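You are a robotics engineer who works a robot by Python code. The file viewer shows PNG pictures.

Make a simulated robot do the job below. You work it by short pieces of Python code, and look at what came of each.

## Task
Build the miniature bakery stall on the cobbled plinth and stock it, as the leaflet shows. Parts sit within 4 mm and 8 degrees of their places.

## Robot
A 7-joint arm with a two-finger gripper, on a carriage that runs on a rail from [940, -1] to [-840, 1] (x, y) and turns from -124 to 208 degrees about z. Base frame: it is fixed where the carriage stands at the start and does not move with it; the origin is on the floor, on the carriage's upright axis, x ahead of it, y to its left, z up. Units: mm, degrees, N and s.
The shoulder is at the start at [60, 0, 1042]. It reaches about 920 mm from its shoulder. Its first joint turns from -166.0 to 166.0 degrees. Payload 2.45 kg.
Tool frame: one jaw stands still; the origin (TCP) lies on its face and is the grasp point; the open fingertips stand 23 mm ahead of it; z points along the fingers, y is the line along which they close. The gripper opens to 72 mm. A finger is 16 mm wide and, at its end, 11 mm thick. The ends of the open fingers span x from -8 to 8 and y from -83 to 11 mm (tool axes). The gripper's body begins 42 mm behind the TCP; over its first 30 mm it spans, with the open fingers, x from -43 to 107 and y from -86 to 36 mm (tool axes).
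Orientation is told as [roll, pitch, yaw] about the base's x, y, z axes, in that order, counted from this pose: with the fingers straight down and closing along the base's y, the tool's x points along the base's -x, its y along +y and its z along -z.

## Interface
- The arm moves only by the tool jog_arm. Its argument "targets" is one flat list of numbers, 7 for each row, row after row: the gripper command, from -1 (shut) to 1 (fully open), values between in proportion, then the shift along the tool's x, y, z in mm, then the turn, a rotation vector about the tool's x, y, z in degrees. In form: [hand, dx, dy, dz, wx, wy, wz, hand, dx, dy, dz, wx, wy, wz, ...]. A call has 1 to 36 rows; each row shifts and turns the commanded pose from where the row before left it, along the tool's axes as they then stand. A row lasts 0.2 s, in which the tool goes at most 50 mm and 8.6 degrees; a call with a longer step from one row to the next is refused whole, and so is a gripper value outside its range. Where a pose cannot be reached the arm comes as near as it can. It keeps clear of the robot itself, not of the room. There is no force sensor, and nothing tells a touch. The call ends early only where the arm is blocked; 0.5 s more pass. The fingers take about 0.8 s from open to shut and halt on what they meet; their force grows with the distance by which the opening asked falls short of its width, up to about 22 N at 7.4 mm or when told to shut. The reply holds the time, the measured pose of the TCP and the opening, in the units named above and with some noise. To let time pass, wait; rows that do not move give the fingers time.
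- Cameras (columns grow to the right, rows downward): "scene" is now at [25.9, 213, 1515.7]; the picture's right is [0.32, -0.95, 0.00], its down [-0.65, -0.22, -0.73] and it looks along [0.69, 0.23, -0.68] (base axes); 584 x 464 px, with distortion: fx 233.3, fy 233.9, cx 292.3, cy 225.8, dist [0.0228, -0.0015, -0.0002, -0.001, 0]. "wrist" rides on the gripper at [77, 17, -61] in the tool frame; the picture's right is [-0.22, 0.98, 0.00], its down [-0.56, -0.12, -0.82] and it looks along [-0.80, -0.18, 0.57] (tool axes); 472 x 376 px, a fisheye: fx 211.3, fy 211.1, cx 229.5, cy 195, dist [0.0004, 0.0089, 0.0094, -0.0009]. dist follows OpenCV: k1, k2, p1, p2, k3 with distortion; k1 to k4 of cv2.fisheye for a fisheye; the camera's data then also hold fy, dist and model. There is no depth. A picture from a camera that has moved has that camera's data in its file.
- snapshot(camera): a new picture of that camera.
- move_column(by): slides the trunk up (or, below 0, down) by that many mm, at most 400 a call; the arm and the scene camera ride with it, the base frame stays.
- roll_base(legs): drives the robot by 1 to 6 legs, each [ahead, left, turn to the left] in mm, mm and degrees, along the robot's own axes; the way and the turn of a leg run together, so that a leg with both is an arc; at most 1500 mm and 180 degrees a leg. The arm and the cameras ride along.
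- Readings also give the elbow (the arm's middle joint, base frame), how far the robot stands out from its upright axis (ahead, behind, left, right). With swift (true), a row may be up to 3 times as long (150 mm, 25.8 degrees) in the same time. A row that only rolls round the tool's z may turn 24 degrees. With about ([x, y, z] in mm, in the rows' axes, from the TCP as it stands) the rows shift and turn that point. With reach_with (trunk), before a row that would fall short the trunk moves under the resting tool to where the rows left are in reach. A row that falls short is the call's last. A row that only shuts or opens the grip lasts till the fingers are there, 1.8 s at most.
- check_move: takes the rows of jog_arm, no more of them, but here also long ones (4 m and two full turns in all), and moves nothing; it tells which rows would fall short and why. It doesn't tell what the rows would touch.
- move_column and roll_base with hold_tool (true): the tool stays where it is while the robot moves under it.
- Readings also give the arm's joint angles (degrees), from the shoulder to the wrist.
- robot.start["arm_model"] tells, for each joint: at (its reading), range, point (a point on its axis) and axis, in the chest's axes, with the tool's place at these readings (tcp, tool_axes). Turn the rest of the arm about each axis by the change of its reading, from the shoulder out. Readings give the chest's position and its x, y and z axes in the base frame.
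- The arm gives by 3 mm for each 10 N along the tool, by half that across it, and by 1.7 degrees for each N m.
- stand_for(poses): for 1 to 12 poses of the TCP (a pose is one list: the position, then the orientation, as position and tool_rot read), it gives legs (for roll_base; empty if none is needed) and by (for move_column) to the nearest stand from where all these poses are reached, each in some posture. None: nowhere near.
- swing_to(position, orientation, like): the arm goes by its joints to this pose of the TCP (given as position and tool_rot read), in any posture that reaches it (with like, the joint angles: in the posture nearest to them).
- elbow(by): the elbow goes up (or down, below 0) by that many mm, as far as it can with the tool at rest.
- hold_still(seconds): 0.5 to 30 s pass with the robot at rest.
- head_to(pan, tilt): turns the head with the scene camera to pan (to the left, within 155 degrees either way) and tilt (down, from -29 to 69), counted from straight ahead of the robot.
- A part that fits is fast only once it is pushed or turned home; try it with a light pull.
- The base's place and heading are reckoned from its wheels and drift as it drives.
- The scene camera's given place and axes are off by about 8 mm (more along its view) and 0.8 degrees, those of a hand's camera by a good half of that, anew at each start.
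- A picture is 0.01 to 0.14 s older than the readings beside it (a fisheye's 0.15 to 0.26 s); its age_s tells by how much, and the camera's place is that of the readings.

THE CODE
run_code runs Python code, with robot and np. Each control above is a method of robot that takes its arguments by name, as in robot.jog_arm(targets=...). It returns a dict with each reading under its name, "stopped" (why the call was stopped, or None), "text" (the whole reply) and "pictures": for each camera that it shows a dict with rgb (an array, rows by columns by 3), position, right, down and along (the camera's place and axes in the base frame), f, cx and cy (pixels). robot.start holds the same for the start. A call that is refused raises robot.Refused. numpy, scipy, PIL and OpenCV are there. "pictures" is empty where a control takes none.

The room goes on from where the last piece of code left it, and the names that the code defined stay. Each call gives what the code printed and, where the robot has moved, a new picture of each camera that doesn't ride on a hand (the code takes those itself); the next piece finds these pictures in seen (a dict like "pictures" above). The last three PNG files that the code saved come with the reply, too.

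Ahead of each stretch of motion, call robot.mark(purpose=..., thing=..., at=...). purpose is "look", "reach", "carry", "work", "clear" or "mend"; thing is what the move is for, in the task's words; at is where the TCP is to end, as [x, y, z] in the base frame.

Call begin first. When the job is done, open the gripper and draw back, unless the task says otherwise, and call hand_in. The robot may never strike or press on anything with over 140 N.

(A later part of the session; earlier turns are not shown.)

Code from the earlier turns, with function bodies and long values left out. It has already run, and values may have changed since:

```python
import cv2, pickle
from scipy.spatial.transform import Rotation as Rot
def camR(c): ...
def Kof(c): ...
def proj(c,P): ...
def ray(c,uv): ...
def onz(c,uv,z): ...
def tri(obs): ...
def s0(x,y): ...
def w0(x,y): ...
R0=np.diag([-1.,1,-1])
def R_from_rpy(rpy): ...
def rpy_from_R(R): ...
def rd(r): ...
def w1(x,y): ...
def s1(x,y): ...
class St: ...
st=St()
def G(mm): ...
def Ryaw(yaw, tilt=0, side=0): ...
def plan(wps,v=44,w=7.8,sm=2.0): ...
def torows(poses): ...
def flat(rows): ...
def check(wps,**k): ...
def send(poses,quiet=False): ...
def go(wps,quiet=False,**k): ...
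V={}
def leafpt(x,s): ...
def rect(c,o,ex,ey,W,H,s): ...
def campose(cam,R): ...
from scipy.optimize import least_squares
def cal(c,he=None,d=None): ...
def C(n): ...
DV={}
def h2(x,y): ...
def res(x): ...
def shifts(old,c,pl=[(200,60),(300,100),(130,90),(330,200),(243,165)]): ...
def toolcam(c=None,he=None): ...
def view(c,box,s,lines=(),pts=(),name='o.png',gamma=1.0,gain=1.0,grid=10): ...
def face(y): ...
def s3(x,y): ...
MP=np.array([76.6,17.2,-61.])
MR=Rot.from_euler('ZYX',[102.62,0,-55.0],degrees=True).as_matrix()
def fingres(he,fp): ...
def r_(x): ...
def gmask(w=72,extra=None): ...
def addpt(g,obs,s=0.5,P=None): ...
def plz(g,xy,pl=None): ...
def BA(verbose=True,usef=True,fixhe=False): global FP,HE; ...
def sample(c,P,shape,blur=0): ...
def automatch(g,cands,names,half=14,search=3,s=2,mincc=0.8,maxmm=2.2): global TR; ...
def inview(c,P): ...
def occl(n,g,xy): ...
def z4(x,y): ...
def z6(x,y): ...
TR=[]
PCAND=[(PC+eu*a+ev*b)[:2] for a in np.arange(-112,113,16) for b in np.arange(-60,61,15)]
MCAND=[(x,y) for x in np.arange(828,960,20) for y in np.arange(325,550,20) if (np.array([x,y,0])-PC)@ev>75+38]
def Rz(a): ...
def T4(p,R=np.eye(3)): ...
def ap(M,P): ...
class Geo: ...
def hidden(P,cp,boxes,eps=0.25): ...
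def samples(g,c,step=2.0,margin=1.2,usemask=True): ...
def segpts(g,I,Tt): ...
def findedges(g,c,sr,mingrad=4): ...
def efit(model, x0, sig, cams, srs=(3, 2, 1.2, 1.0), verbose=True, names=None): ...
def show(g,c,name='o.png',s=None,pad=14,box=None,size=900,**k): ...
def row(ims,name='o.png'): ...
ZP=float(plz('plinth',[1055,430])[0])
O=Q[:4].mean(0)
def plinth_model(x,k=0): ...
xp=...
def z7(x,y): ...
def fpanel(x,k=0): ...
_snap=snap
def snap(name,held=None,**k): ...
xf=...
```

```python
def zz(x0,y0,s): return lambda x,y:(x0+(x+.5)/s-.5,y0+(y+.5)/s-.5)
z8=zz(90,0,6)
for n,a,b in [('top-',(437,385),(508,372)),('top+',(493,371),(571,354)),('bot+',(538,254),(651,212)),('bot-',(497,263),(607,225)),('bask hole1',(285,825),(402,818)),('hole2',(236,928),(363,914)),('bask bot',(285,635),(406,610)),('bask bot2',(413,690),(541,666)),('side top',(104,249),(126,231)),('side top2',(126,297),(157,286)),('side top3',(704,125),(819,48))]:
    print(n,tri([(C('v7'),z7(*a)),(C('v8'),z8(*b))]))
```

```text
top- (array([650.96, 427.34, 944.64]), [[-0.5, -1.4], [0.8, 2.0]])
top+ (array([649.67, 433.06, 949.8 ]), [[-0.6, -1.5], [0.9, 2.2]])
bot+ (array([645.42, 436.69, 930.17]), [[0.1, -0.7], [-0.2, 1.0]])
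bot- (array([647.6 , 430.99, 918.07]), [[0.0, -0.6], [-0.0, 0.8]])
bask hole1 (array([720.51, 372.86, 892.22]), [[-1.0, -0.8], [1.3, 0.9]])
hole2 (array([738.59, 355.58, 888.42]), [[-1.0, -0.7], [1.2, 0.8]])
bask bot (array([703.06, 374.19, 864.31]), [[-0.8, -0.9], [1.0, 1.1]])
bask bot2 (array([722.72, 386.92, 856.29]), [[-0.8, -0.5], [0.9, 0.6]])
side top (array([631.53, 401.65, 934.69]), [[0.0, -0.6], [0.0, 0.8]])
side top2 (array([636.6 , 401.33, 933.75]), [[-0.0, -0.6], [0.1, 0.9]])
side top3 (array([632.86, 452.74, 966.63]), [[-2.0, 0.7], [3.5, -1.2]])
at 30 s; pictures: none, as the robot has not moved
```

```python
def toolof(c):  # tool pose from the picture's nominal data
    Rc=camR(c).T; u,_,vt=np.linalg.svd(Rc); R=(u@vt)@MR.T; return np.array(c['position'])-R@MP,R
AM=robot.start['arm_model']
def fk(q,chest=None):
    M=np.eye(4)
    for i in range(7):
        a=np.array(AM['axis'][i]);a/=np.linalg.norm(a);p=np.array(AM['point'][i]);R=Rot.from_rotvec(a*(q[i]-AM['at'][i]),degrees=True).as_matrix()
        M=M@T4(p-R@p,R)
    M=M@T4(AM['tcp'],np.array(AM['tool_axes']).T)
    return (T4([682.75,-1.35,1041.6],Rz(91.07)) if chest is None else chest)@M
for n,c in V.items():
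    if c['m'] is None: continue
    p,R=toolof(c); cp,cR=c['cmd']; F=fk(c['m']['q'])
    print(n,'read',c['m']['p']-cp,'cam',p-cp,'fk',F[:3,3]-cp,'| rot read',Rot.from_matrix(c['m']['R']@cR.T).as_rotvec(degrees=True),'cam',Rot.from_matrix(R@cR.T).as_rotvec(degrees=True),'fk',Rot.from_matrix(F[:3,:3]@cR.T).as_rotvec(degrees=True))
print(st.last['text'])
```

```text
v1 read [ 0.41 -0.72 -0.57] cam [ 1.27 -0.74  0.39] fk [ 0.53 -1.13 -0.01] | rot read [-0.17 -0.29 -0.39] cam [-0.21 -0.28 -0.31] fk [-0.17 -0.29 -0.3 ]
v2 read [ 0.41 -0.42  1.  ] cam [ 0.79 -1.16 -0.26] fk [ 0.29 -1.98  0.51] | rot read [-0.12 -0.08 -0.24] cam [-0.1  -0.25 -0.22] fk [-0.11 -0.28 -0.36]
v3 read [-1.01 -2.96 -0.38] cam [-0.66 -2.23 -0.52] fk [-1.95 -2.8  -0.31] | rot read [ 0.19  0.19 -0.07] cam [ 0.27  0.07 -0.05] fk [ 0.3   0.07 -0.06]
v4 read [ 0.59 -1.98  1.62] cam [ 0.14 -1.09  1.43] fk [-0.21 -2.89  1.62] | rot read [ 0.06 -0.08 -0.3 ] cam [-0.08  0.   -0.33] fk [ 0.01 -0.12 -0.26]
v5 read [ 0.73 -2.3   0.65] cam [ 0.5  -0.1   1.73] fk [ 0.08 -3.    0.21] | rot read [ 0.1  -0.1  -0.41] cam [ 0.03 -0.13 -0.21] fk [-0.01 -0.14 -0.31]
v5b read [ 0.93 -2.3   0.45] cam [ 0.71 -0.07  1.51] fk [ 0.26 -2.77  0.65] | rot read [-0.   0.  -0.1] cam [-0.01 -0.1  -0.06] fk [-0.01 -0.15 -0.07]
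v6 read [ 0.8 -0.9 -0.2] cam [ 1.16 -0.8  -1.27] fk [-0.66 -1.94 -0.38] | rot read [ 0.1 -0.2 -0.1] cam [-0.01 -0.17 -0.07] fk [ 0.02 -0.2  -0.14]
v7 read [ 0.9 -2.4 -0.7] cam [0.07 0.27 0.65] fk [-0.51 -1.7  -0.9 ] | rot read [ 0.1 -0.2 -0.1] cam [-0.04 -0.18 -0.06] fk [-0.07 -0.22 -0.2 ]
v8 read [ 0.6 -0.4 -0.2] cam [-0.97 -1.81 -0.88] fk [-1.12 -1.33 -0.2 ] | rot read [ 0.1 -0.2 -0.1] cam [-0.05 -0.15 -0.12] fk [ 0.   -0.2  -0.02]
time_s: 29.7
position: [710.6, 436.6, 967.8]
tool_rot: [0.1, -0.2, -0.1]
width: 26.1
joint angles: [-26.3, 25.0, -38.6, 128.5, 17.0, 40.1, 48.1]
elbow: [612.1, 244.8, 1398.3]
trunk travel left (down, up): [-525.0, 65.0]
robot x, y, heading: [684.1, -2.4, 91.2]
stands out: [501.0, 228.0, 1736.0, 468.0]
chest position: [682.9, -1.3, 1042.0]
chest axes: [[-0.0186, 0.9998, 0.0], [-0.9998, -0.0186, 0.0], [0.0, 0.0, 1.0]]
head pan, tilt: [-14.9, 48.0]
at 30 s; pictures: none, as the robot has not moved
```

```python
for n,a,b in [('top-',(437,385),(508,372)),('top+',(493,371),(571,354)),('bot+',(538,254),(651,212)),('bot-',(497,263),(607,225)),('bask hole1',(285,825),(402,818)),('hole2',(236,928),(363,914)),('bask bot',(285,635),(406,610)),('bask bot2',(413,690),(541,666)),('side top',(104,249),(126,231)),('side top2',(126,297),(157,286)),('side top3',(704,125),(819,48))]:
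    addpt('free',{'v7':z7(*a),'v8':z8(*b)},0.35)
SIGP=3.0; SIGR=0.06
BA(False)
automatch('mat',MCAND,['v0','v3','v6','v7','v8'],half=20,search=5,mincc=0.6,maxmm=4); BA()
def truetool(n):
    c=C(n); tc=toolcam(); R=camR(c).T@camR(tc); return c['position']-R@tc['position'],R
for n,c in V.items():
    if c['m'] is None or c.get('stale'): continue
    p,R=toolof(c); cp,cR=c['cmd']; F=fk(c['m']['q']); tp,tR=truetool(n)
    print(n,'read',c['m']['p']-cp,'cam',p-cp,'fk',F[:3,3]-cp,'BA',tp-cp)
for t in TR:
    if t['g']=='free': print(t['P'])
```

```text
mat tracks 40
it 2 HE [-0.35  0.52  0.49 -0.62 -4.25 -2.36] sd [0.11 0.22 0.16 0.39 0.51 1.08] FP [  7.53  22.97 -31.62   0.91] cam [ 81.    17.55 -58.87]
{'plinth': array([871.45,  -0.08,  -0.01]), 'mat': array([849.67,   0.04,   0.05])}
v0 26 med px 0.03 [-0.01 -0.   -0.   -0.53 -2.07  0.96]
v3 116 med px 0.06 [ 0.   -0.35  0.19 -3.    2.79  1.86]
v4 107 med px 0.05 [-0.03 -0.05  0.44  0.55 -0.34 -0.45]
v5b 120 med px 0.06 [ 0.03 -0.02 -0.07 -0.33 -0.38 -0.45]
v6 66 med px 0.07 [-0.02  0.    0.03 -0.54  0.52  0.84]
v7 38 med px 0.07 [-0.02  0.01 -0.    0.15 -0.07 -1.47]
v8 36 med px 0.06 [ 0.01 -0.    0.04  1.44  2.02  0.09]
v5b read [ 0.93 -2.3   0.45] cam [ 0.71 -0.07  1.51] fk [ 0.26 -2.77  0.65] BA [ 0.39 -0.5   1.07]
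v6 read [ 0.8 -0.9 -0.2] cam [ 1.16 -0.8  -1.27] fk [-0.66 -1.94 -0.38] BA [ 0.62 -0.26 -0.43]
v7 read [ 0.9 -2.4 -0.7] cam [0.07 0.27 0.65] fk [-0.51 -1.7  -0.9 ] BA [ 0.2   0.18 -0.83]
v8 read [ 0.6 -0.4 -0.2] cam [-0.97 -1.81 -0.88] fk [-1.12 -1.33 -0.2 ] BA [ 0.48  0.26 -0.79]
[657.59 422.39 922.81]
[657.33 428.24 924.22]
[659.29 426.94 860.11]
[659.09 421.49 861.01]
[724.48 371.27 887.13]
[742.13 354.37 884.64]
[710.21 368.91 849.94]
[727.72 385.22 848.45]
[633.37 396.01 920.78]
[639.09 395.58 919.6 ]
[637.82 452.86 928.71]
at 30 s; pictures: none, as the robot has not moved
```

```python
Rc_=Rot.from_rotvec([-0.02,-0.16,-0.08],degrees=True).as_matrix(); pv=np.array([700,437,1000.]); of=np.array([.3,0,-.7])
def corr(p,R): return Rc_@(p-pv)+pv+of,Rc_@R
st.p,st.R=corr(st.p,st.R)
def usecmd(c):
    p,R=c['cmd']; c['given']={k:c[k] for k in ('position','right','down','along')}
    Rc=R@MR; c['position']=p+R@MP; c['right'],c['down'],c['along']=Rc[:,0],Rc[:,1],Rc[:,2]
for n,c in V.items():
    c['cmd']=corr(*c['cmd']); usecmd(c); DV[n]=np.zeros(6)
def snap(name,held=None,**k):
    c=_snap(name,**k); c['mask']=gmask(c['m']['w'],held); usecmd(c); return c
SIGP,SIGR=0.35,0.05
BA(False); automatch('plinth',PCAND,['v3','v4','v5b','v6']); BA()
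ZP=float(plz('plinth',[1055,430])[0])
xp=efit(plinth_model,xp,[2]*18,[C('v5b'),C('v4'),C('v3')],srs=(1.5,1,1),names='ox oy a px py hs sx sy sw sl fx fy fl fw bx by bw bl')
MPL=T4([xp[0],xp[1],ZP],Rz(xp[2]))
for t in TR:
    if t['g']=='free': print(t['P'])
xf=efit(fpanel,[714,425,923,0,114,6,60],[2,2,3,1,3,0.3,3],[C('v7'),C('v8'),C('v0')],srs=(1.5,1.2,1),names='x y z a L t H')
row([show(fpanel(xf),C(n),None) for n in ('v7','v8','v0')])
```

```text
plinth tracks 117
it 5 HE [-0.25  0.5   0.46 -0.44 -4.01 -3.12] sd [0.07 0.08 0.06 0.19 0.46 0.72] FP [  7.57  23.03 -31.95   1.05] cam [ 81.44  17.83 -59.5 ]
{'plinth': array([871.53,  -0.11,  -0.03]), 'mat': array([849.88,  -0.04,   0.04])}
v0 26 med px 0.05 [-0.02 -0.02 -0.02  0.03 -0.11  0.07]
v3 115 med px 0.05 [ 0.39 -0.02  0.22 -3.92  1.01  0.14]
v4 106 med px 0.05 [-0.04  0.12  0.18  0.24 -0.42  0.13]
v5b 120 med px 0.06 [ 0.03 -0.01 -0.05 -0.13  0.01  0.23]
v6 66 med px 0.08 [-0.02 -0.    0.03  0.21 -0.03 -0.31]
v7 38 med px 0.07 [-0.01  0.01  0.01 -0.08  0.03  0.03]
v8 36 med px 0.05 [ 0.01 -0.    0.02 -0.03  0.1  -0.02]
ox=1049.30(0.05) oy=431.50(0.03) a=76.25(0.03) px=88.00(0.05) py=44.02(0.05) hs=12.57(0.07) sx=59.96(0.03) sy=0.05(0.08) sw=6.66(0.06) sl=30.71(0.13) fx=-0.15(0.09) fy=-25.04(0.06) fl=50.74(0.18) fw=6.58(0.06) bx=126.15(0.07) by=-25.11(0.11) bw=24.88(0.12) bl=45.13(0.17)
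  n,med px: [(295, 0.09), (282, 0.06), (198, 0.14)]
[656.74 422.62 923.94]
[656.44 428.48 925.46]
[658.23 427.24 861.93]
[658.06 421.79 862.64]
[723.65 371.44 887.75]
[741.31 354.53 885.19]
[709.26 369.14 850.71]
[726.71 385.45 849.27]
[632.62 396.2  921.69]
[638.34 395.78 920.5 ]
[637.02 452.97 930.12]
x=713.48(0.43) y=424.53(0.11) z=922.07(0.43) a=-0.00(0.06) L=111.48(0.77) t=5.66(0.06) H=59.09(0.84)
  n,med px: [(142, 0.11), (151, 0.11), (60, 0.17)]
at 30 s; pictures: o.png
```

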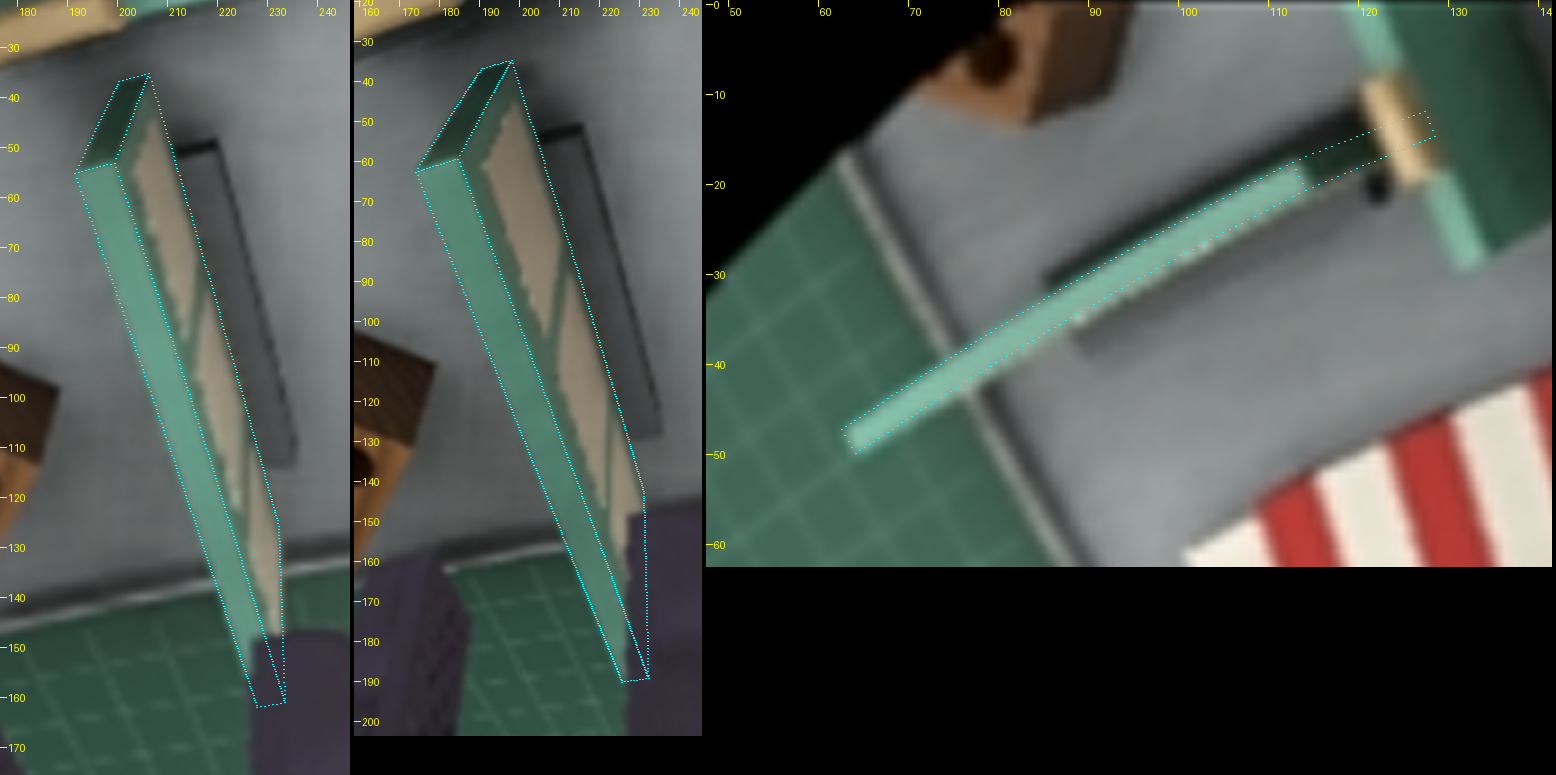

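```python
def grip(mm):
    return send([[st.p.copy(),st.R.copy(),G(mm)]])
go([([713.5,429.5,948],Ryaw(0)),([713.5,428.0,914],None,None,25)],sm=1.5)
grip(0)
c=snap('v9',save=False); print(c['m']['w'])
xg=efit(fpanel,xf,[2,1,1,1,0,0,0],[C('v9')],srs=(2,1.2,1),names='x y z a L t H')
show(fpanel(xg),C('v9'),box=(130,0,290,240),s=4)
```

```text
t 30.9 at [713.4 426.  915.1] [0.1, -0.2, -0.1] err [-0.1 -2.   1.1] [ 0.1 -0.2 -0.1] w 26.1 q [-19.1  30.4 -30.7 132.3  28.8  29.4  42.2]
t 31.6 at [713.8 425.8 915.1] [0.0, 0.2, -0.2] err [ 0.3 -2.2  1.1] [ 0.   0.2 -0.2] w 6.1 q [-18.6  30.3 -30.3 132.3  29.1  29.5  41.7]
6.1
x=713.47(0.26) y=424.15(0.18) z=922.13(0.98) a=-0.00(0.16)
  n,med px: [(40, 0.08)]
at 32 s; pictures: scene, o.png
```

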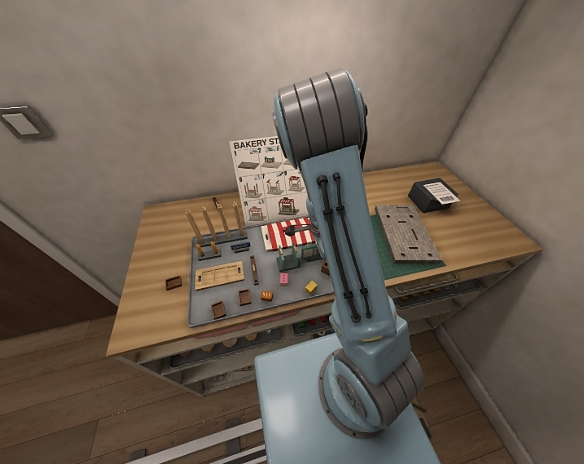

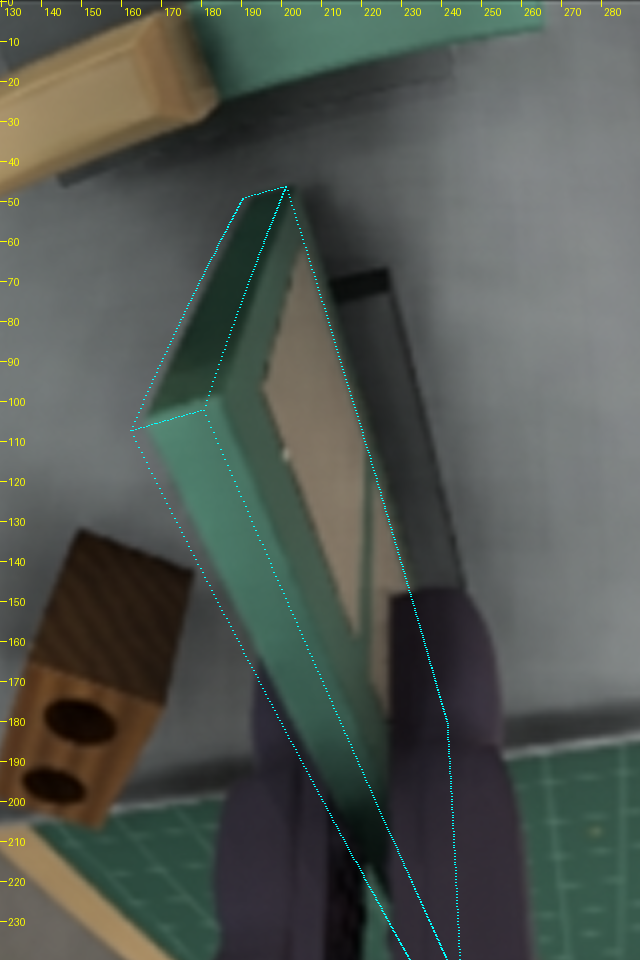

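```python
robot.mark(purpose='carry',thing='counter front panel',at=ap(MPL,[0,-22,52]).tolist())
go([([713.5,428,934],None,None,14),([730,428,975],None,None,30)],sm=1.5)
c=snap('v10',save=False); print(c['m']['w'])
def incam(n):  # the picture with the camera given in the tool frame
    return toolcam(V[n])
view(incam('v10'),(140,20,280,240),6,name='a.png',gamma=0.8)
```

```text
t 33.6 at [730.6 426.6 975.9] [0.0, 0.1, -0.2] err [ 0.6 -1.4  0.9] [ 0.   0.1 -0.2] w 6.1 q [-23.7  23.2 -39.2 129.5  15.6  40.5  45.8]
6.1
at 34 s; pictures: scene, a.png
```

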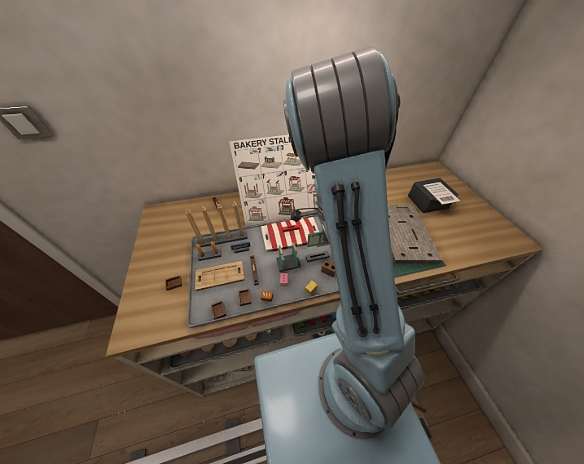

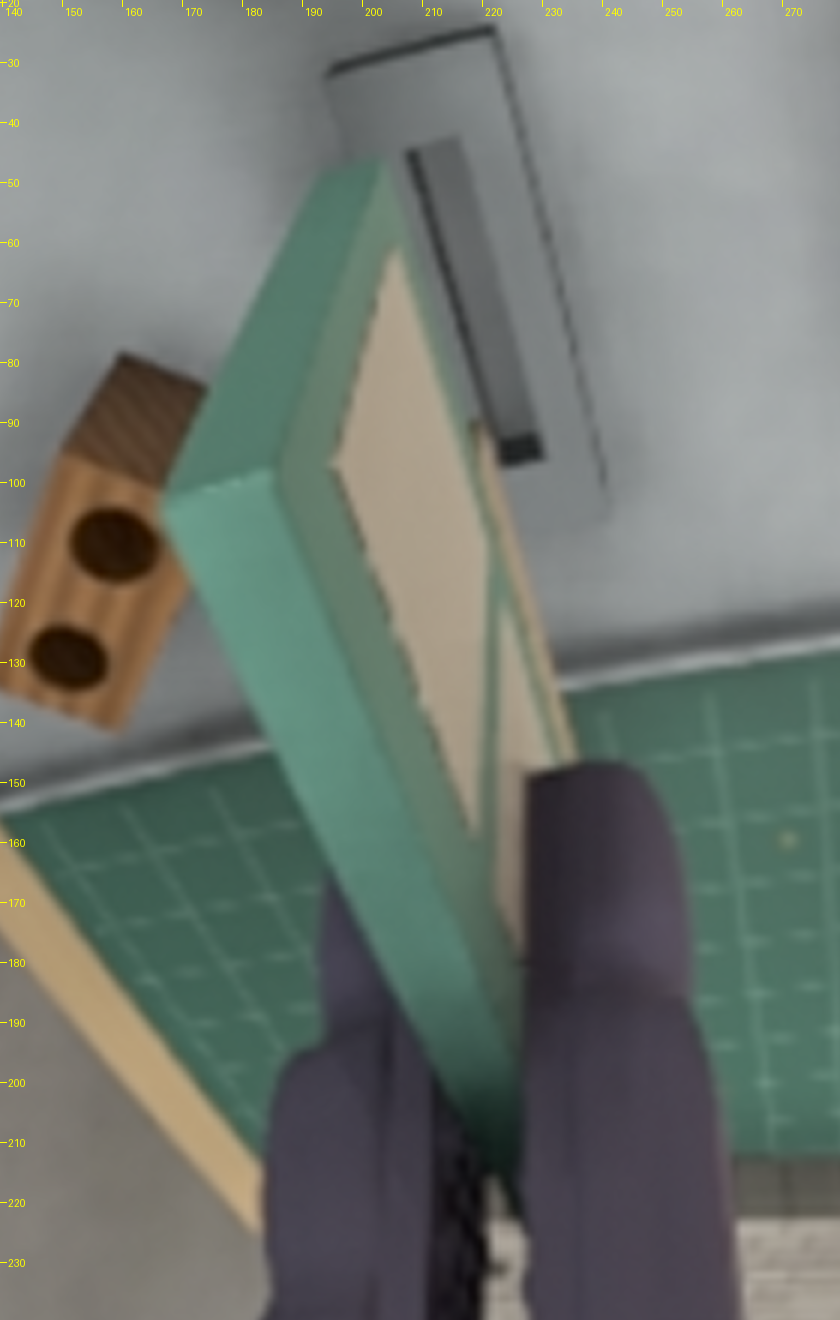

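```python
def held_pose(x): return T4(x[:3],Rot.from_rotvec(x[3:6],degrees=True).as_matrix()@R0)   # part's z up = tool -z, part's x = tool -x
def nomask(c):
    c=dict(c); return c
def fheld(x,k=0):
    M=held_pose(x); L,t,H,tl,th=x[6:11]
    g=Geo().addbox(M,[-L/2,-t/2,-H],[L/2,t/2,0])
    return g
ci=incam('v10'); 
def pfit(fn,x0,sig,c,obs,names=None):
    x0=np.array(x0,float); sig=np.array(sig,float); fr=sig>0
    def f(y):
        z=x0.copy(); z[fr]=y; return np.r_[((proj(c,fn(z))-np.array(obs))/0.4).ravel(),(y-x0[fr])/sig[fr]]
    s=least_squares(f,x0[fr]); x=x0.copy(); x[fr]=s.x; print(x,'res',s.fun[:2*len(obs)]*.4); return x
xh=pfit(lambda x:ap(held_pose(x),[[-x[6]/2,-x[7]/2,0],[-x[6]/2,x[7]/2,0],[-x[6]/2,-x[7]/2,-x[8]],[-x[6]/2,x[7]/2,-x[8]]]),[0,-2.5,-8,0,0,0,112,6,60,50,10],[1,2,1,.5,.5,.5,0,.1,.5,0,0],ci,[(166.3,104.3),(184.7,97.5),(192.3,48.7),(203.8,45.2)])
def fingermask(w):
    m=np.full((376,472),255,np.uint8); cv2.fillPoly(m,[np.array([(225,146),(250,143),(259,165),(269,235),(271,263),(313,261),(324,376),(44,376),(48,310),(58,263),(225,266)],np.int32)],0)
    m=m>0; yy,xx=np.mgrid[:376,:472]; m&=np.hypot(xx-229.5,yy-195)<228; return m
FM=fingermask(0); ci['mask']=FM
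xh=efit(fheld,xh,[1,2,1,.7,.7,.7,0,.1,.5,0,0],[ci],srs=(1.5,1,1),names='x y z rx ry rz L t H tl th')
g=fheld(xh); g.addbox(held_pose(xh),[-25,-3,-68],[25,3,-60],occ=False)
show(g,ci,box=(150,30,260,220),s=6)
```

```text
[ -0.09  -2.4   -7.26   0.2   -0.54  -0.41 112.     5.98  59.88  50.    10.  ] res [-0.42 -0.58  0.4   0.65  0.16 -0.27 -0.18  0.14]
x=-0.03(0.31) y=-2.91(0.33) z=-7.39(0.76) rx=0.01(0.21) ry=-0.93(0.23) rz=-0.07(0.16) t=5.98(0.08) H=59.89(0.49)
  n,med px: [(163, 0.16)]
at 34 s; pictures: o.png
```

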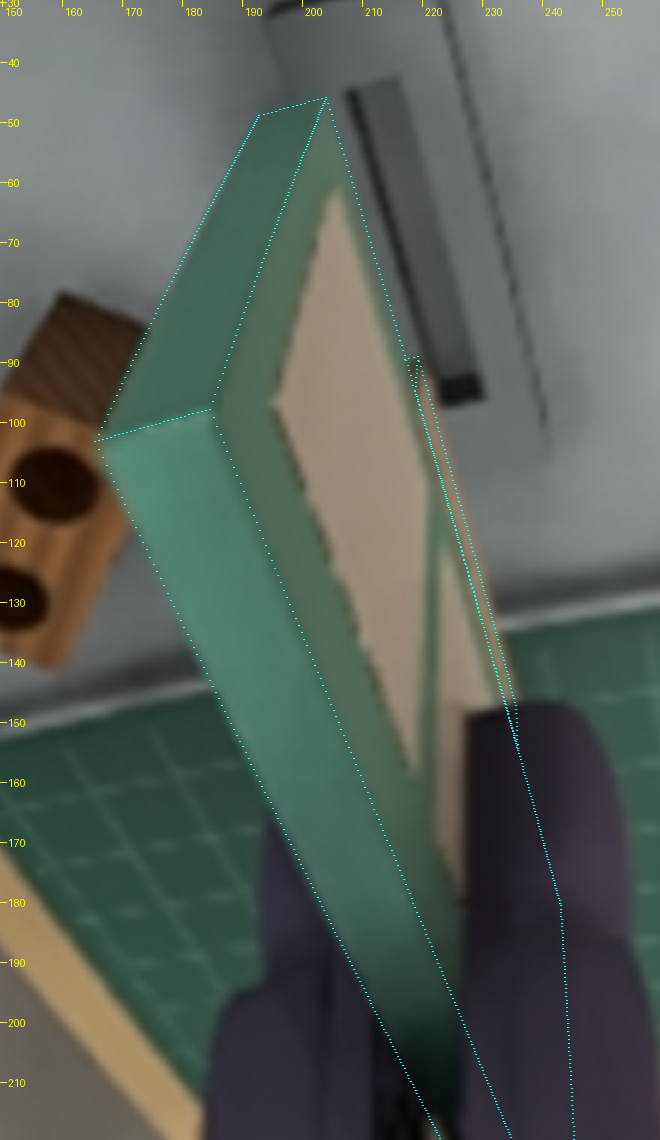

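```python
def holder(x,k=0):
    M=T4(x[:3],Rz(0)); g=Geo(); g.addrect(M,0,0,x[3],x[4]) if k==0 else None
    L,W=x[5:7]
    g.addpoly(M,[[L/2,W/2,0],[-L/2,W/2,0],[-L/2,6,0]],[0,0,1],close=False); g.addpoly(M,[[L/2,W/2,0],[L/2,6,0]],[0,0,1],close=False); return g
z10=zz(140,20,6)
for z in (858,860,862): print(z,onz(C('v10'),[z10(404,150),z10(458,135),z10(547,461),z10(498,37),z10(611,515)],z)[:,:2].tolist())
print(tri([(C('v10'),z10(498,37)),(C('v7'),z7(636,358)),(C('v8'),z8(760,321)),(C('v9'),zz(130,0,4)(391,289))]))
print(tri([(C('v7'),z7(745,798)),(C('v8'),z8(877,771)),(C('v10'),z10(611,517))]))
```

```text
858 [[689.4801327108108, 420.5754660015422], [689.1962814034222, 427.9995797468053], [742.876586088171, 428.21496376360045], [676.9549073693047, 436.27392476946136], [754.7571256532633, 435.9606536076724]]
860 [[689.0164966781235, 420.8616055443059], [688.7358618130689, 428.20159343521516], [741.8078916722253, 428.41453684225553], [676.6332000999664, 436.38217826397687], [753.5538076882461, 436.07245691365824]]
862 [[688.5528606454361, 421.14774508706955], [688.2754422227157, 428.40360712362497], [740.7391972562796, 428.6141099209106], [676.3114928306281, 436.4904317584924], [752.3504897232289, 436.18426021964405]]
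(array([676.6 , 436.1 , 860.35]), [[-0.4, 0.1], [0.3, -0.3], [0.0, 0.2], [-0.0, 0.2]])
(array([751.97, 435.75, 863.42]), [[0.4, -0.4], [0.0, 0.3], [-0.5, 0.2]])
at 34 s; pictures: none, as the robot has not moved
```

```python
def inv(M): return np.linalg.inv(M)
def PT(x,y,z=0,a=0): return MPL@T4([x,y,z],Rz(a))
def pr(M): return M[:3,3].copy(),M[:3,:3].copy()
def up(M,d): return T4([0,0,d])@M
# plinth reference texture (3 px/mm, plinth frame)
TS=3; TX0,TY0=-112,-80
def planeimg(c,X,Y,occ=()):
    P=ap(MPL,np.c_[X.ravel(),Y.ravel(),np.zeros(X.size)]); P[:,2]=plz('plinth',P[:,:2])
    im,m,uv=sample(c,P,X.shape)
    if len(occ): m=m&~hidden(P,np.array(c['position']),occ,eps=-1.0).reshape(X.shape)
    return im,m,uv,P.reshape(X.shape+(3,))
GX,GY=np.meshgrid(TX0+np.arange(268*TS)/TS,TY0+np.arange(160*TS)/TS)
INS=(GX>-107)&(GX<151)&(np.abs(GY)<74)
def hp(im,m,s1,s2):
    m=m.astype(np.float32); l=np.log(np.maximum(im,5)); f=lambda s:cv2.GaussianBlur(l*m,(0,0),s)/np.maximum(cv2.GaussianBlur(m,(0,0),s),1e-3)
    return (f(s1)-f(s2))*m
def mkref():
    global REF,REFM
    acc=0;ws=0
    for n in ('v5b','v4','v3'):
        im,m,uv,P=planeimg(C(n),GX,GY); m&=INS; wgt=cv2.GaussianBlur(cv2.erode(m.astype(np.uint8),np.ones((13,13))).astype(np.float32),(0,0),3)*m
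        acc=acc+hp(im,m,0.5,15)*wgt; ws=ws+wgt
    REF=(acc/np.maximum(ws,1e-3)).astype(np.float32); REFM=ws>0.2
mkref()
def locate(n,occ=(),sp_=3.0,sr_=0.3,verbose=True,half=9):
    c0=V[n]; d=DV.get(n,np.zeros(6)).copy()
    for search in (4,1.5):
        c=cal(c0,None,d); im,m,uv,P=planeimg(c,GX,GY,occ); m&=INS&REFM
        A=hp(im,m,1.2,15); B=cv2.GaussianBlur(REF,(0,0),1.5); k=int(search*TS); h=half*TS; PP=[];UV=[];W=[]
        for j in range(h+k,GX.shape[0]-h-k,8*TS):
            for i in range(h+k,GX.shape[1]-h-k,8*TS):
                if not m[j-h:j+h+1,i-h:i+h+1].all(): continue
                cc=cv2.matchTemplate(B[j-h-k:j+h+k+1,i-h-k:i+h+k+1],A[j-h:j+h+1,i-h:i+h+1].astype(np.float32),cv2.TM_CCOEFF_NORMED); b,a=np.unravel_index(cc.argmax(),cc.shape)
                if cc[b,a]<0.7 or min(a,b)==0 or max(a,b)==2*k: continue
                q=cc[b-1:b+2,a-1:a+2]; gr=np.array([q[1,2]-q[1,0],q[2,1]-q[0,1]])/2; hxy=(q[2,2]+q[0,0]-q[0,2]-q[2,0])/4
                Hs=np.array([[q[1,2]+q[1,0]-2*q[1,1],hxy],[hxy,q[2,1]+q[0,1]-2*q[1,1]]])
                if np.linalg.eigvalsh(-Hs).min()<0.003: continue
                dd=(np.array([a-k,b-k])-np.linalg.solve(Hs,gr))/TS
                PP.append(P[j,i]+MPL[:3,:2]@dd); UV.append(uv[j,i])
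        if len(PP)<4: print('locate: too few',len(PP)); return None
        PP=np.array(PP);UV=np.array(UV,float)
        f=lambda y:np.r_[((proj(cal(c0,None,y),PP)-UV)/0.3).ravel(),y[:3]/sr_,y[3:]/sp_]
        s=least_squares(f,d,loss='soft_l1'); d=s.x
    DV[n]=d; c0['pl']=(PP,UV); tp,tR=truetool(n); cp,cR=c0['cmd']
    if verbose: print(n,'located with',len(PP),'med px %.2f'%(np.median(np.abs(s.fun[:-6]))*.3),'tool-cmd',tp-cp,Rot.from_matrix(tR@cR.T).as_rotvec(degrees=True),'sd',np.sqrt(np.diag(inv(s.jac.T@s.jac)))[3:])
    return T4(tp,tR)
# held: part frame at the middle of the body's lower edge
H=T4([-1.2,-2.9,52.6],Rot.from_euler('y',-0.4,degrees=True).as_matrix()@R0)
GOAL=PT(0,-25)
Tt=GOAL@inv(H); print(pr(Tt),rpy_from_R(Tt[:3,:3]))
go([([1000,428,985],Ryaw(70)),pr(up(Tt,34)),(*pr(up(Tt,18)),None,20)])
c=snap('v11')
def fp_geo(M):
    return Geo().addbox(M,[-56.7,-3,0],[56.7,3,60]).addbox(M,[-25,-3,-9],[25,3,0])
Tn=locate('v11',fp_geo(T4(st.p,st.R)@H).box)
```

```text
(array([1070.57,  425.44,  924.16]), array([[-0.24, -0.97, -0.  ],
       [-0.97,  0.24, -0.01],
       [ 0.01,  0.  , -1.  ]])) [ 0.    0.4  76.25]
t 37.1 at [1070.4  423.4  941.9] [0.2, 0.3, 76.1] err [-0.17 -2.04 -0.26] [ 0.14  0.17 -0.15] w 6.1 q [ 38.4  39.5 -14.   98.1  -0.9  51.5 -57.1]
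v11 located with 213 med px 0.06 tool-cmd [ 0.53 -0.36  0.02] [ 0.13  0.18 -0.19] sd [0.21 0.08 0.1 ]
at 38 s; pictures: scene, v11.png
```

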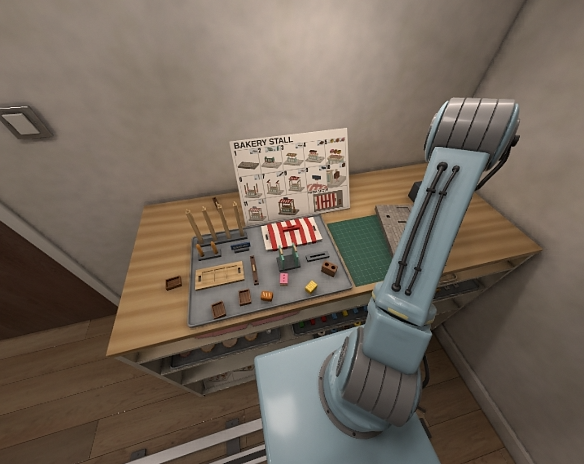

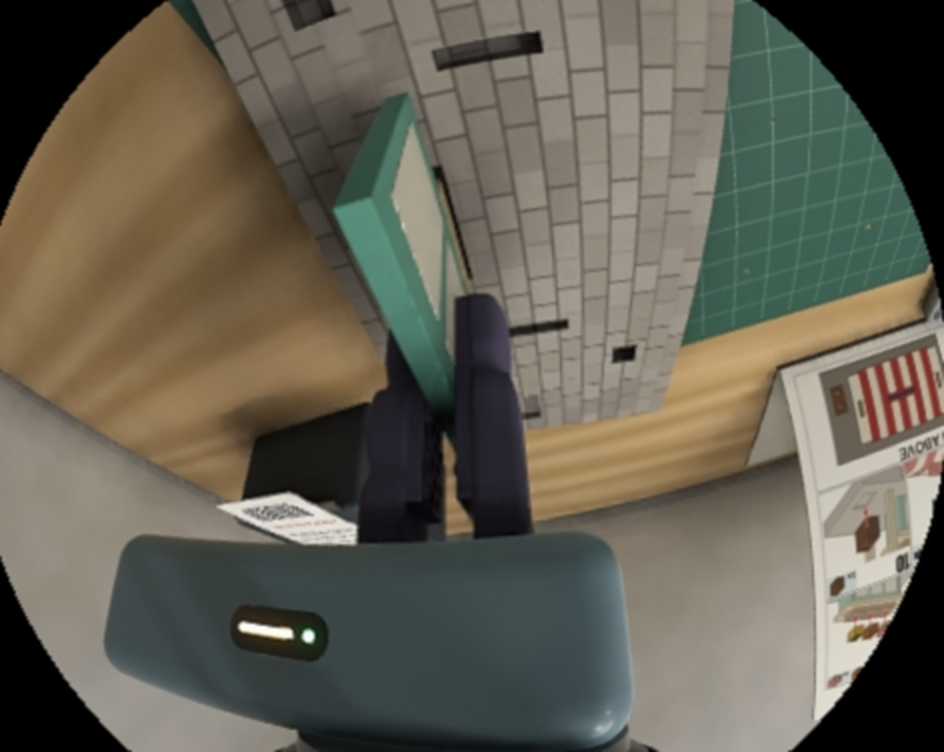

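```python
ci=incam('v11'); ci['mask']=FM
xh2=efit(fheld,xh,[1,2,1,.7,.7,.7,0,.1,.5,0,0],[ci],srs=(1.5,1,1),names='x y z rx ry rz L t H tl th')
g=fp_geo(Tn@H); g.seg+=plinth_model(xp).seg
show(g,C('v11'),box=(160,10,280,160),s=8)
print('part in plinth frame',(inv(MPL)@Tn@H)[:3,3],Rot.from_matrix((inv(MPL)@Tn@H)[:3,:3]).as_rotvec(degrees=True))
```

```text
x=0.15(0.27) y=-2.48(0.27) z=-7.91(0.67) rx=0.39(0.15) ry=-0.71(0.17) rz=-0.19(0.10) t=6.01(0.07) H=59.96(0.49)
  n,med px: [(190, 0.15)]
part in plinth frame [ -0.16 -25.42  18.01] [ 0.2  -0.08 -0.19]
at 38 s; pictures: o.png
```

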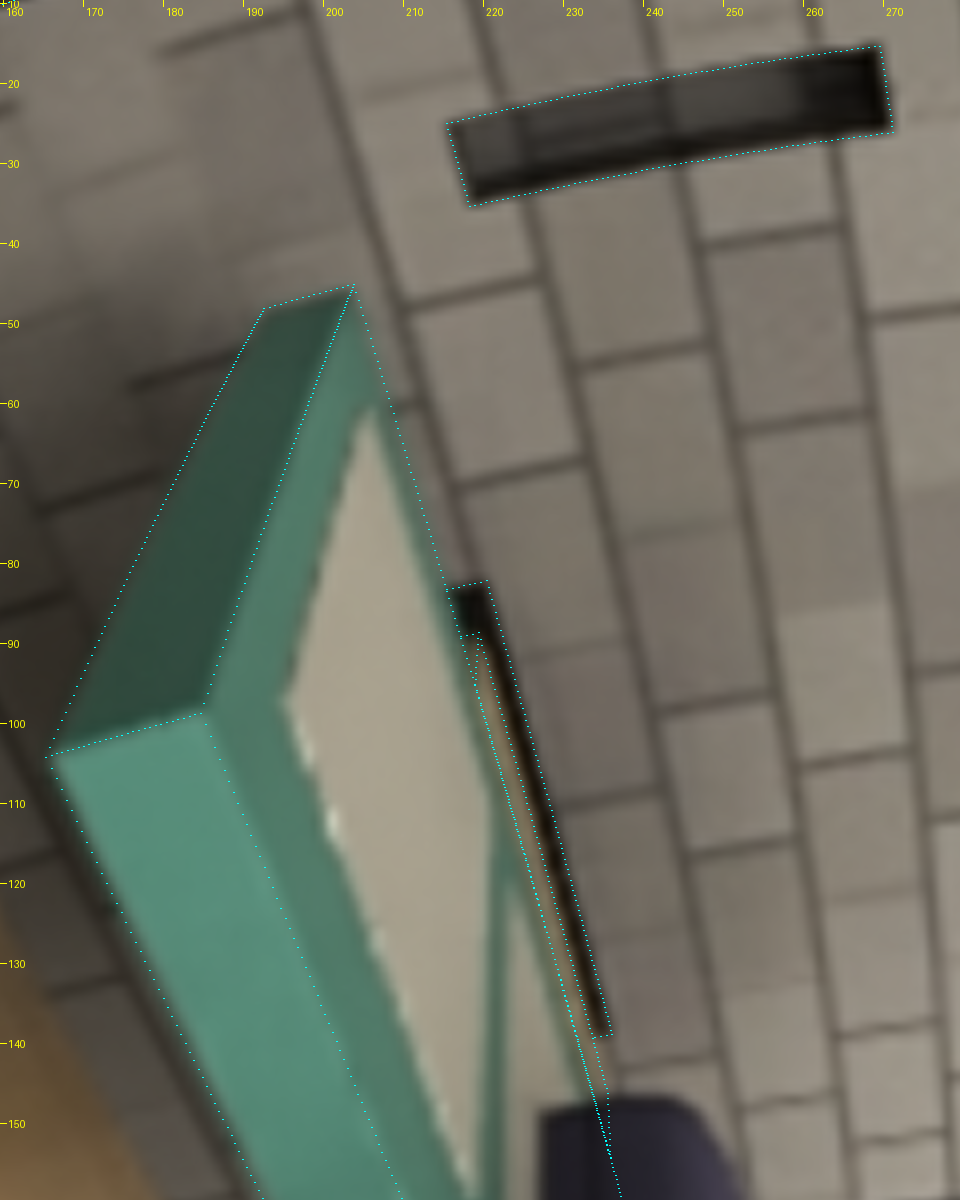

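```python
def cmdT(): return T4(st.p,st.R)
OFF=inv(Tn)@cmdT()
def toolfor(Gd,H_=None): return Gd@inv(H if H_ is None else H_)@OFF
def rel(M,ref):
    D=inv(ref)@M; return np.r_[D[:3,3],Rot.from_matrix(D[:3,:3]).as_rotvec(degrees=True)]
go([(*pr(toolfor(up(GOAL,12))),None,8),(*pr(toolfor(up(GOAL,0))),None,5)],sm=1)
c=snap('v12',save=False)
Tn=locate('v12',fp_geo(cmdT()@H).box); print('part vs goal',rel(Tn@H,GOAL))
ci=incam('v12'); ci['mask']=FM
xh2=efit(fheld,xh2,[1,2,1,.7,.7,.7,0,0,0,0,0],[ci],srs=(2,1,1),names='x y z rx ry rz L t H tl th')
show(fp_geo(GOAL),C('v12'),box=(150,10,280,160),s=7)
```

```text
t 38.9 at [1068.9  424.6  925. ] [-0.5, 0.2, 76.4] err [-1.14 -1.2   0.86] [ 0.2  -0.35 -0.04] w 6.1 q [ 38.2  41.  -13.7  98.9   0.1  48.3 -56.3]
v12 located with 198 med px 0.07 tool-cmd [0.46 0.61 0.52] [ 0.12 -0.36 -0.01] sd [0.17 0.06 0.08]
part vs goal [ 1.04 -0.18  0.53 -0.53 -0.12  0.18]
x=0.23(0.19) y=-2.45(0.22) z=-8.02(0.46) rx=0.17(0.16) ry=-0.72(0.15) rz=-0.09(0.12)
  n,med px: [(163, 0.13)]
at 39 s; pictures: scene, o.png
```

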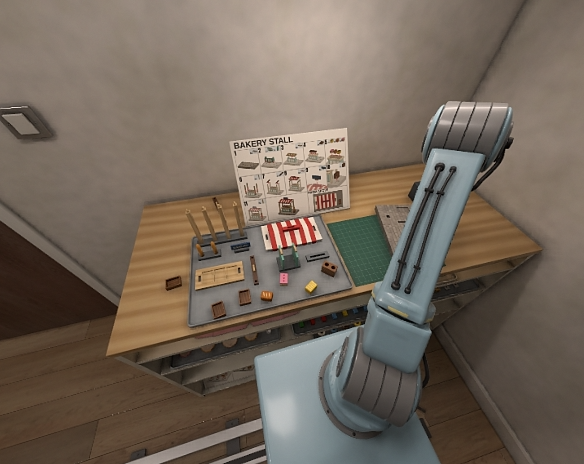

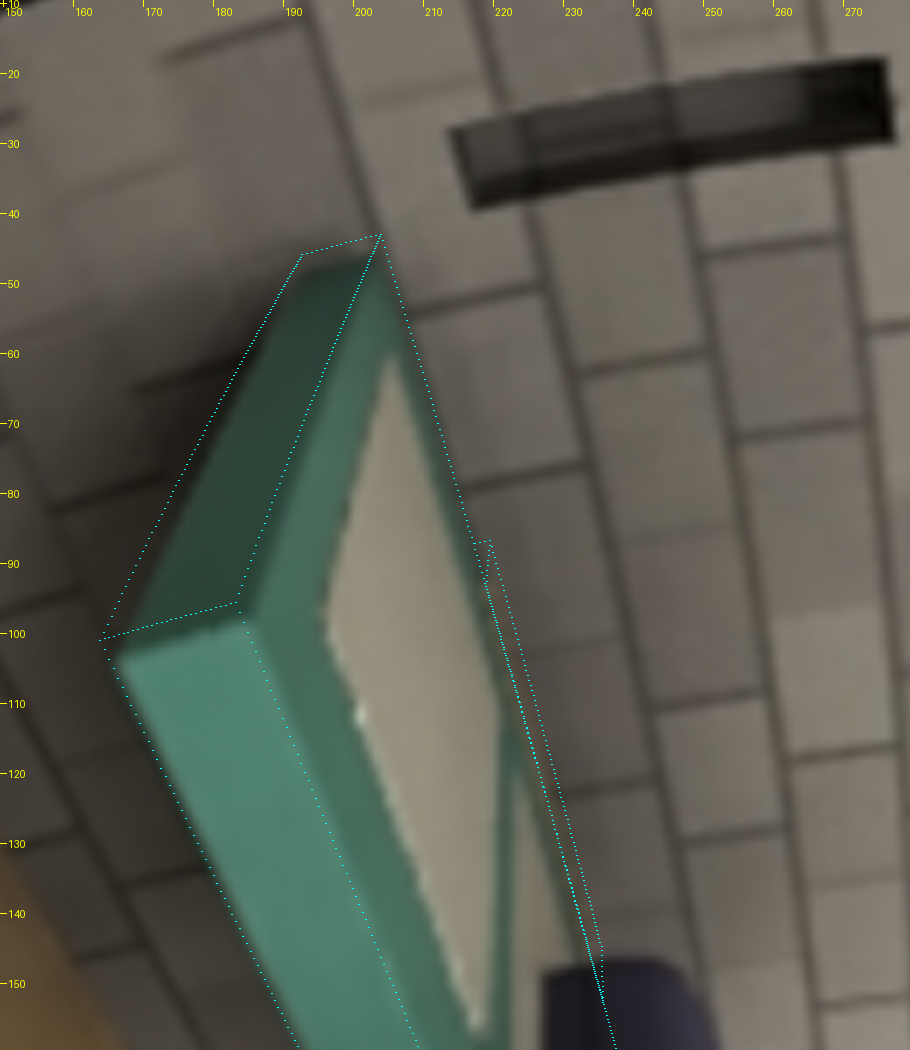

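```python
GOAL=PT(0.8,-25)
robot.mark(purpose='work',thing='press the front panel home',at=toolfor(GOAL)[:3,3].tolist())
go([(*pr(toolfor(up(GOAL,-4))),None,3)],sm=1)
c=snap('v13',save=False)
Tn=locate('v13',fp_geo(cmdT()@H).box); print('part vs goal',rel(Tn@H,GOAL))
ci=incam('v13'); ci['mask']=FM
xh2=efit(fheld,xh2,[1,2,1,.7,.7,.7,0,0,0,0,0],[ci],srs=(2,1,1),names='x y z rx ry rz L t H tl th')
show(fp_geo(GOAL),C('v13'),box=(150,10,280,160),s=7)
```

```text
t 40.5 at [1072.4  425.   920.5] [-0.2, 0.3, 76.4] err [ 2.17 -1.58  0.36] [ 0.18 -0.04 -0.04] w 6.1 q [ 38.5  41.6 -13.5  98.6   0.3  48.3 -56.5]
v13 located with 194 med px 0.07 tool-cmd [0.77 0.31 0.33] [ 0.08  0.05 -0.03] sd [0.16 0.06 0.08]
part vs goal [ 0.7  -0.2  -3.69 -0.14  0.01  0.16]
x=0.26(0.17) y=-2.36(0.21) z=-8.22(0.44) rx=0.22(0.12) ry=-0.77(0.13) rz=-0.09(0.11)
  n,med px: [(172, 0.13)]
at 41 s; pictures: scene, o.png
```

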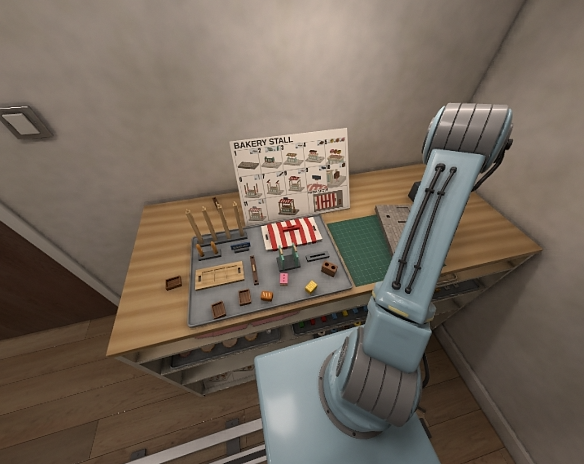

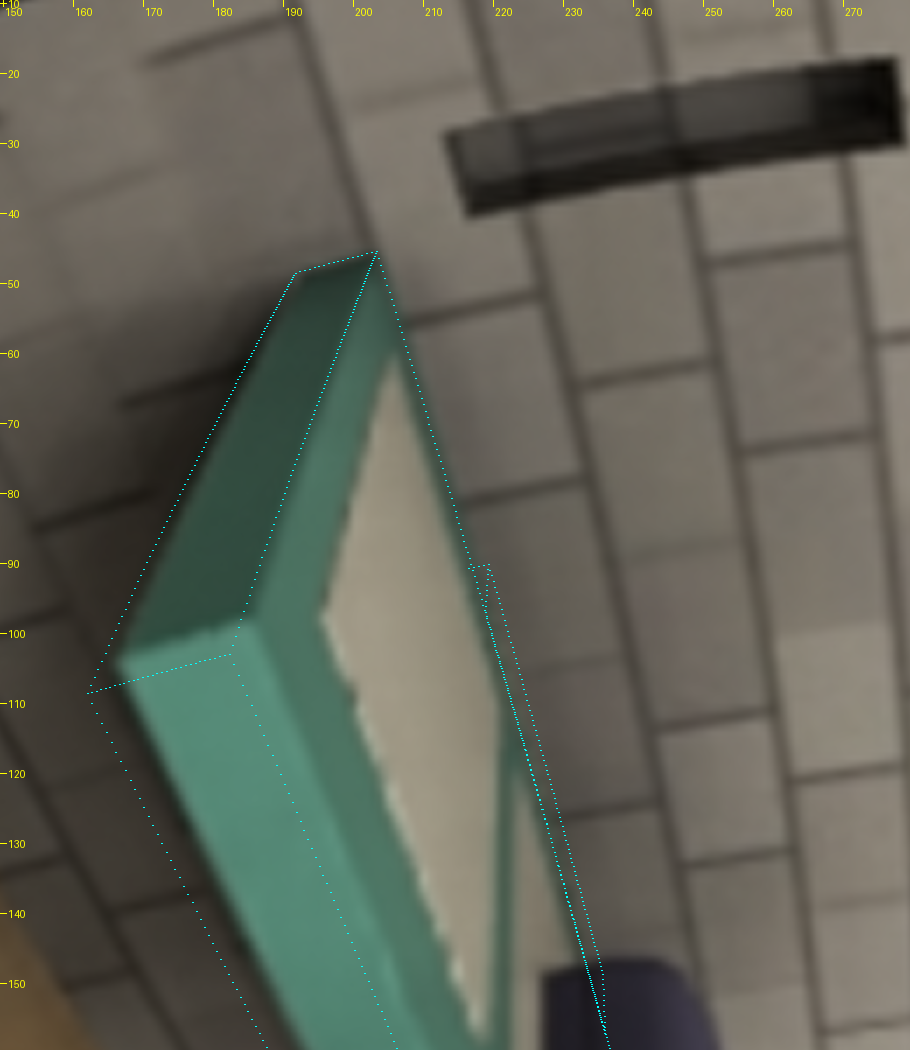

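```python
GOAL=PT(1.2,-25.1)
go([(*pr(toolfor(up(GOAL,-8))),None,3)],sm=1)
c=snap('v14',save=False)
Tn=locate('v14',fp_geo(cmdT()@H).box); print('part vs goal',rel(Tn@H,GOAL))
ci=incam('v14'); ci['mask']=FM
xh2=efit(fheld,xh2,[1,2,1,.7,.7,.7,0,0,0,0,0],[ci],srs=(2,1,1),names='x y z rx ry rz L t H tl th')
view(C('v14'),(150,10,280,160),7)
```

```text
t 41.6 at [1072.3  425.   920.4] [-0.3, 0.4, 76.4] err [ 1.88 -1.94  4.26] [ 0.05 -0.11 -0.04] w 6.1 q [ 38.5  41.6 -13.5  98.7   0.4  48.1 -56.3]
v14 located with 196 med px 0.07 tool-cmd [ 0.44 -0.08  4.2 ] [ 0.14 -0.12 -0.06] sd [0.16 0.05 0.08]
part vs goal [ 0.33 -0.1  -3.8  -0.28 -0.09  0.13]
x=0.31(0.18) y=-2.33(0.21) z=-8.35(0.44) rx=0.25(0.12) ry=-0.82(0.13) rz=-0.11(0.11)
  n,med px: [(176, 0.11)]
at 42 s; pictures: scene, o.png
```

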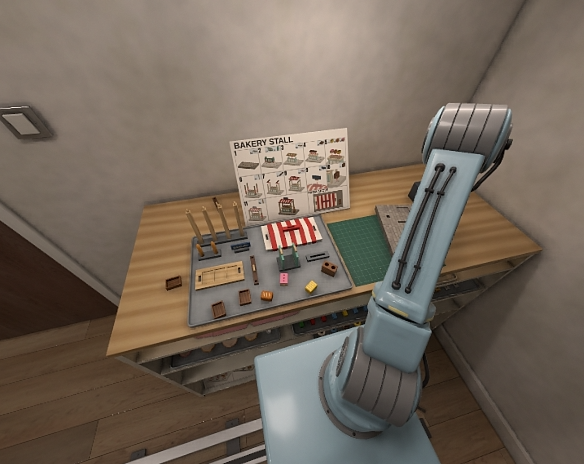

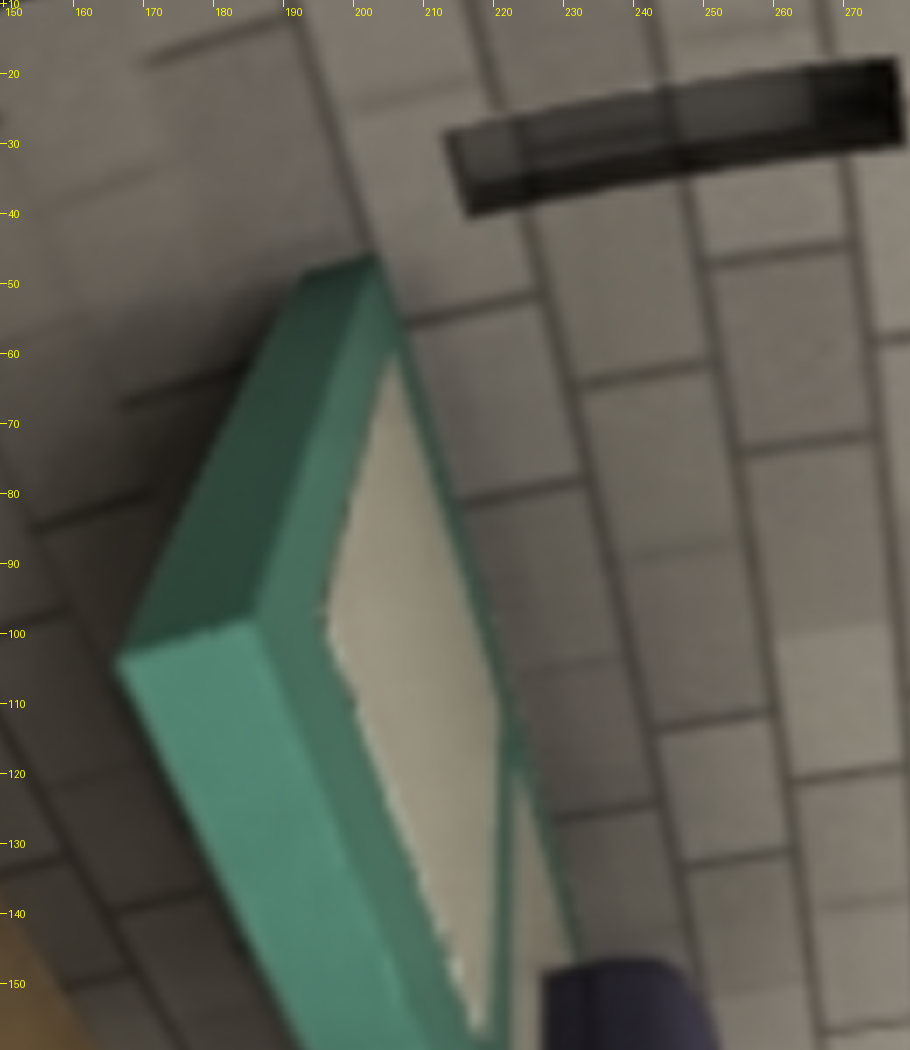

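```python
go([(*pr(toolfor(up(GOAL,-1.8))),None,4)],sm=1)
c=snap('v15',save=False)
Tn=locate('v15',fp_geo(cmdT()@H).box); print('part vs goal',rel(Tn@H,GOAL))
ci=incam('v15'); ci['mask']=FM
xh2=efit(fheld,xh2,[1,2,1,.7,.7,.7,0,0,0,0,0],[ci],srs=(2,1,1),names='x y z rx ry rz L t H tl th')
```

```text
t 43.2 at [1070.4  424.7  923.1] [-0.3, 0.5, 76.3] err [-0.02 -2.24  0.76] [-0.04 -0.09 -0.14] w 6.1 q [ 37.2  41.6 -15.2  98.5   1.4  48.9 -57.5]
v15 located with 195 med px 0.07 tool-cmd [ 0.45  0.41 -0.98] [-0.02 -0.07 -0.07] sd [0.17 0.06 0.08]
part vs goal [ 0.66  0.01 -2.79 -0.28  0.08  0.12]
x=0.36(0.18) y=-2.27(0.21) z=-8.37(0.45) rx=0.29(0.12) ry=-0.79(0.13) rz=-0.19(0.11)
  n,med px: [(168, 0.12)]
at 44 s; pictures: scene
```

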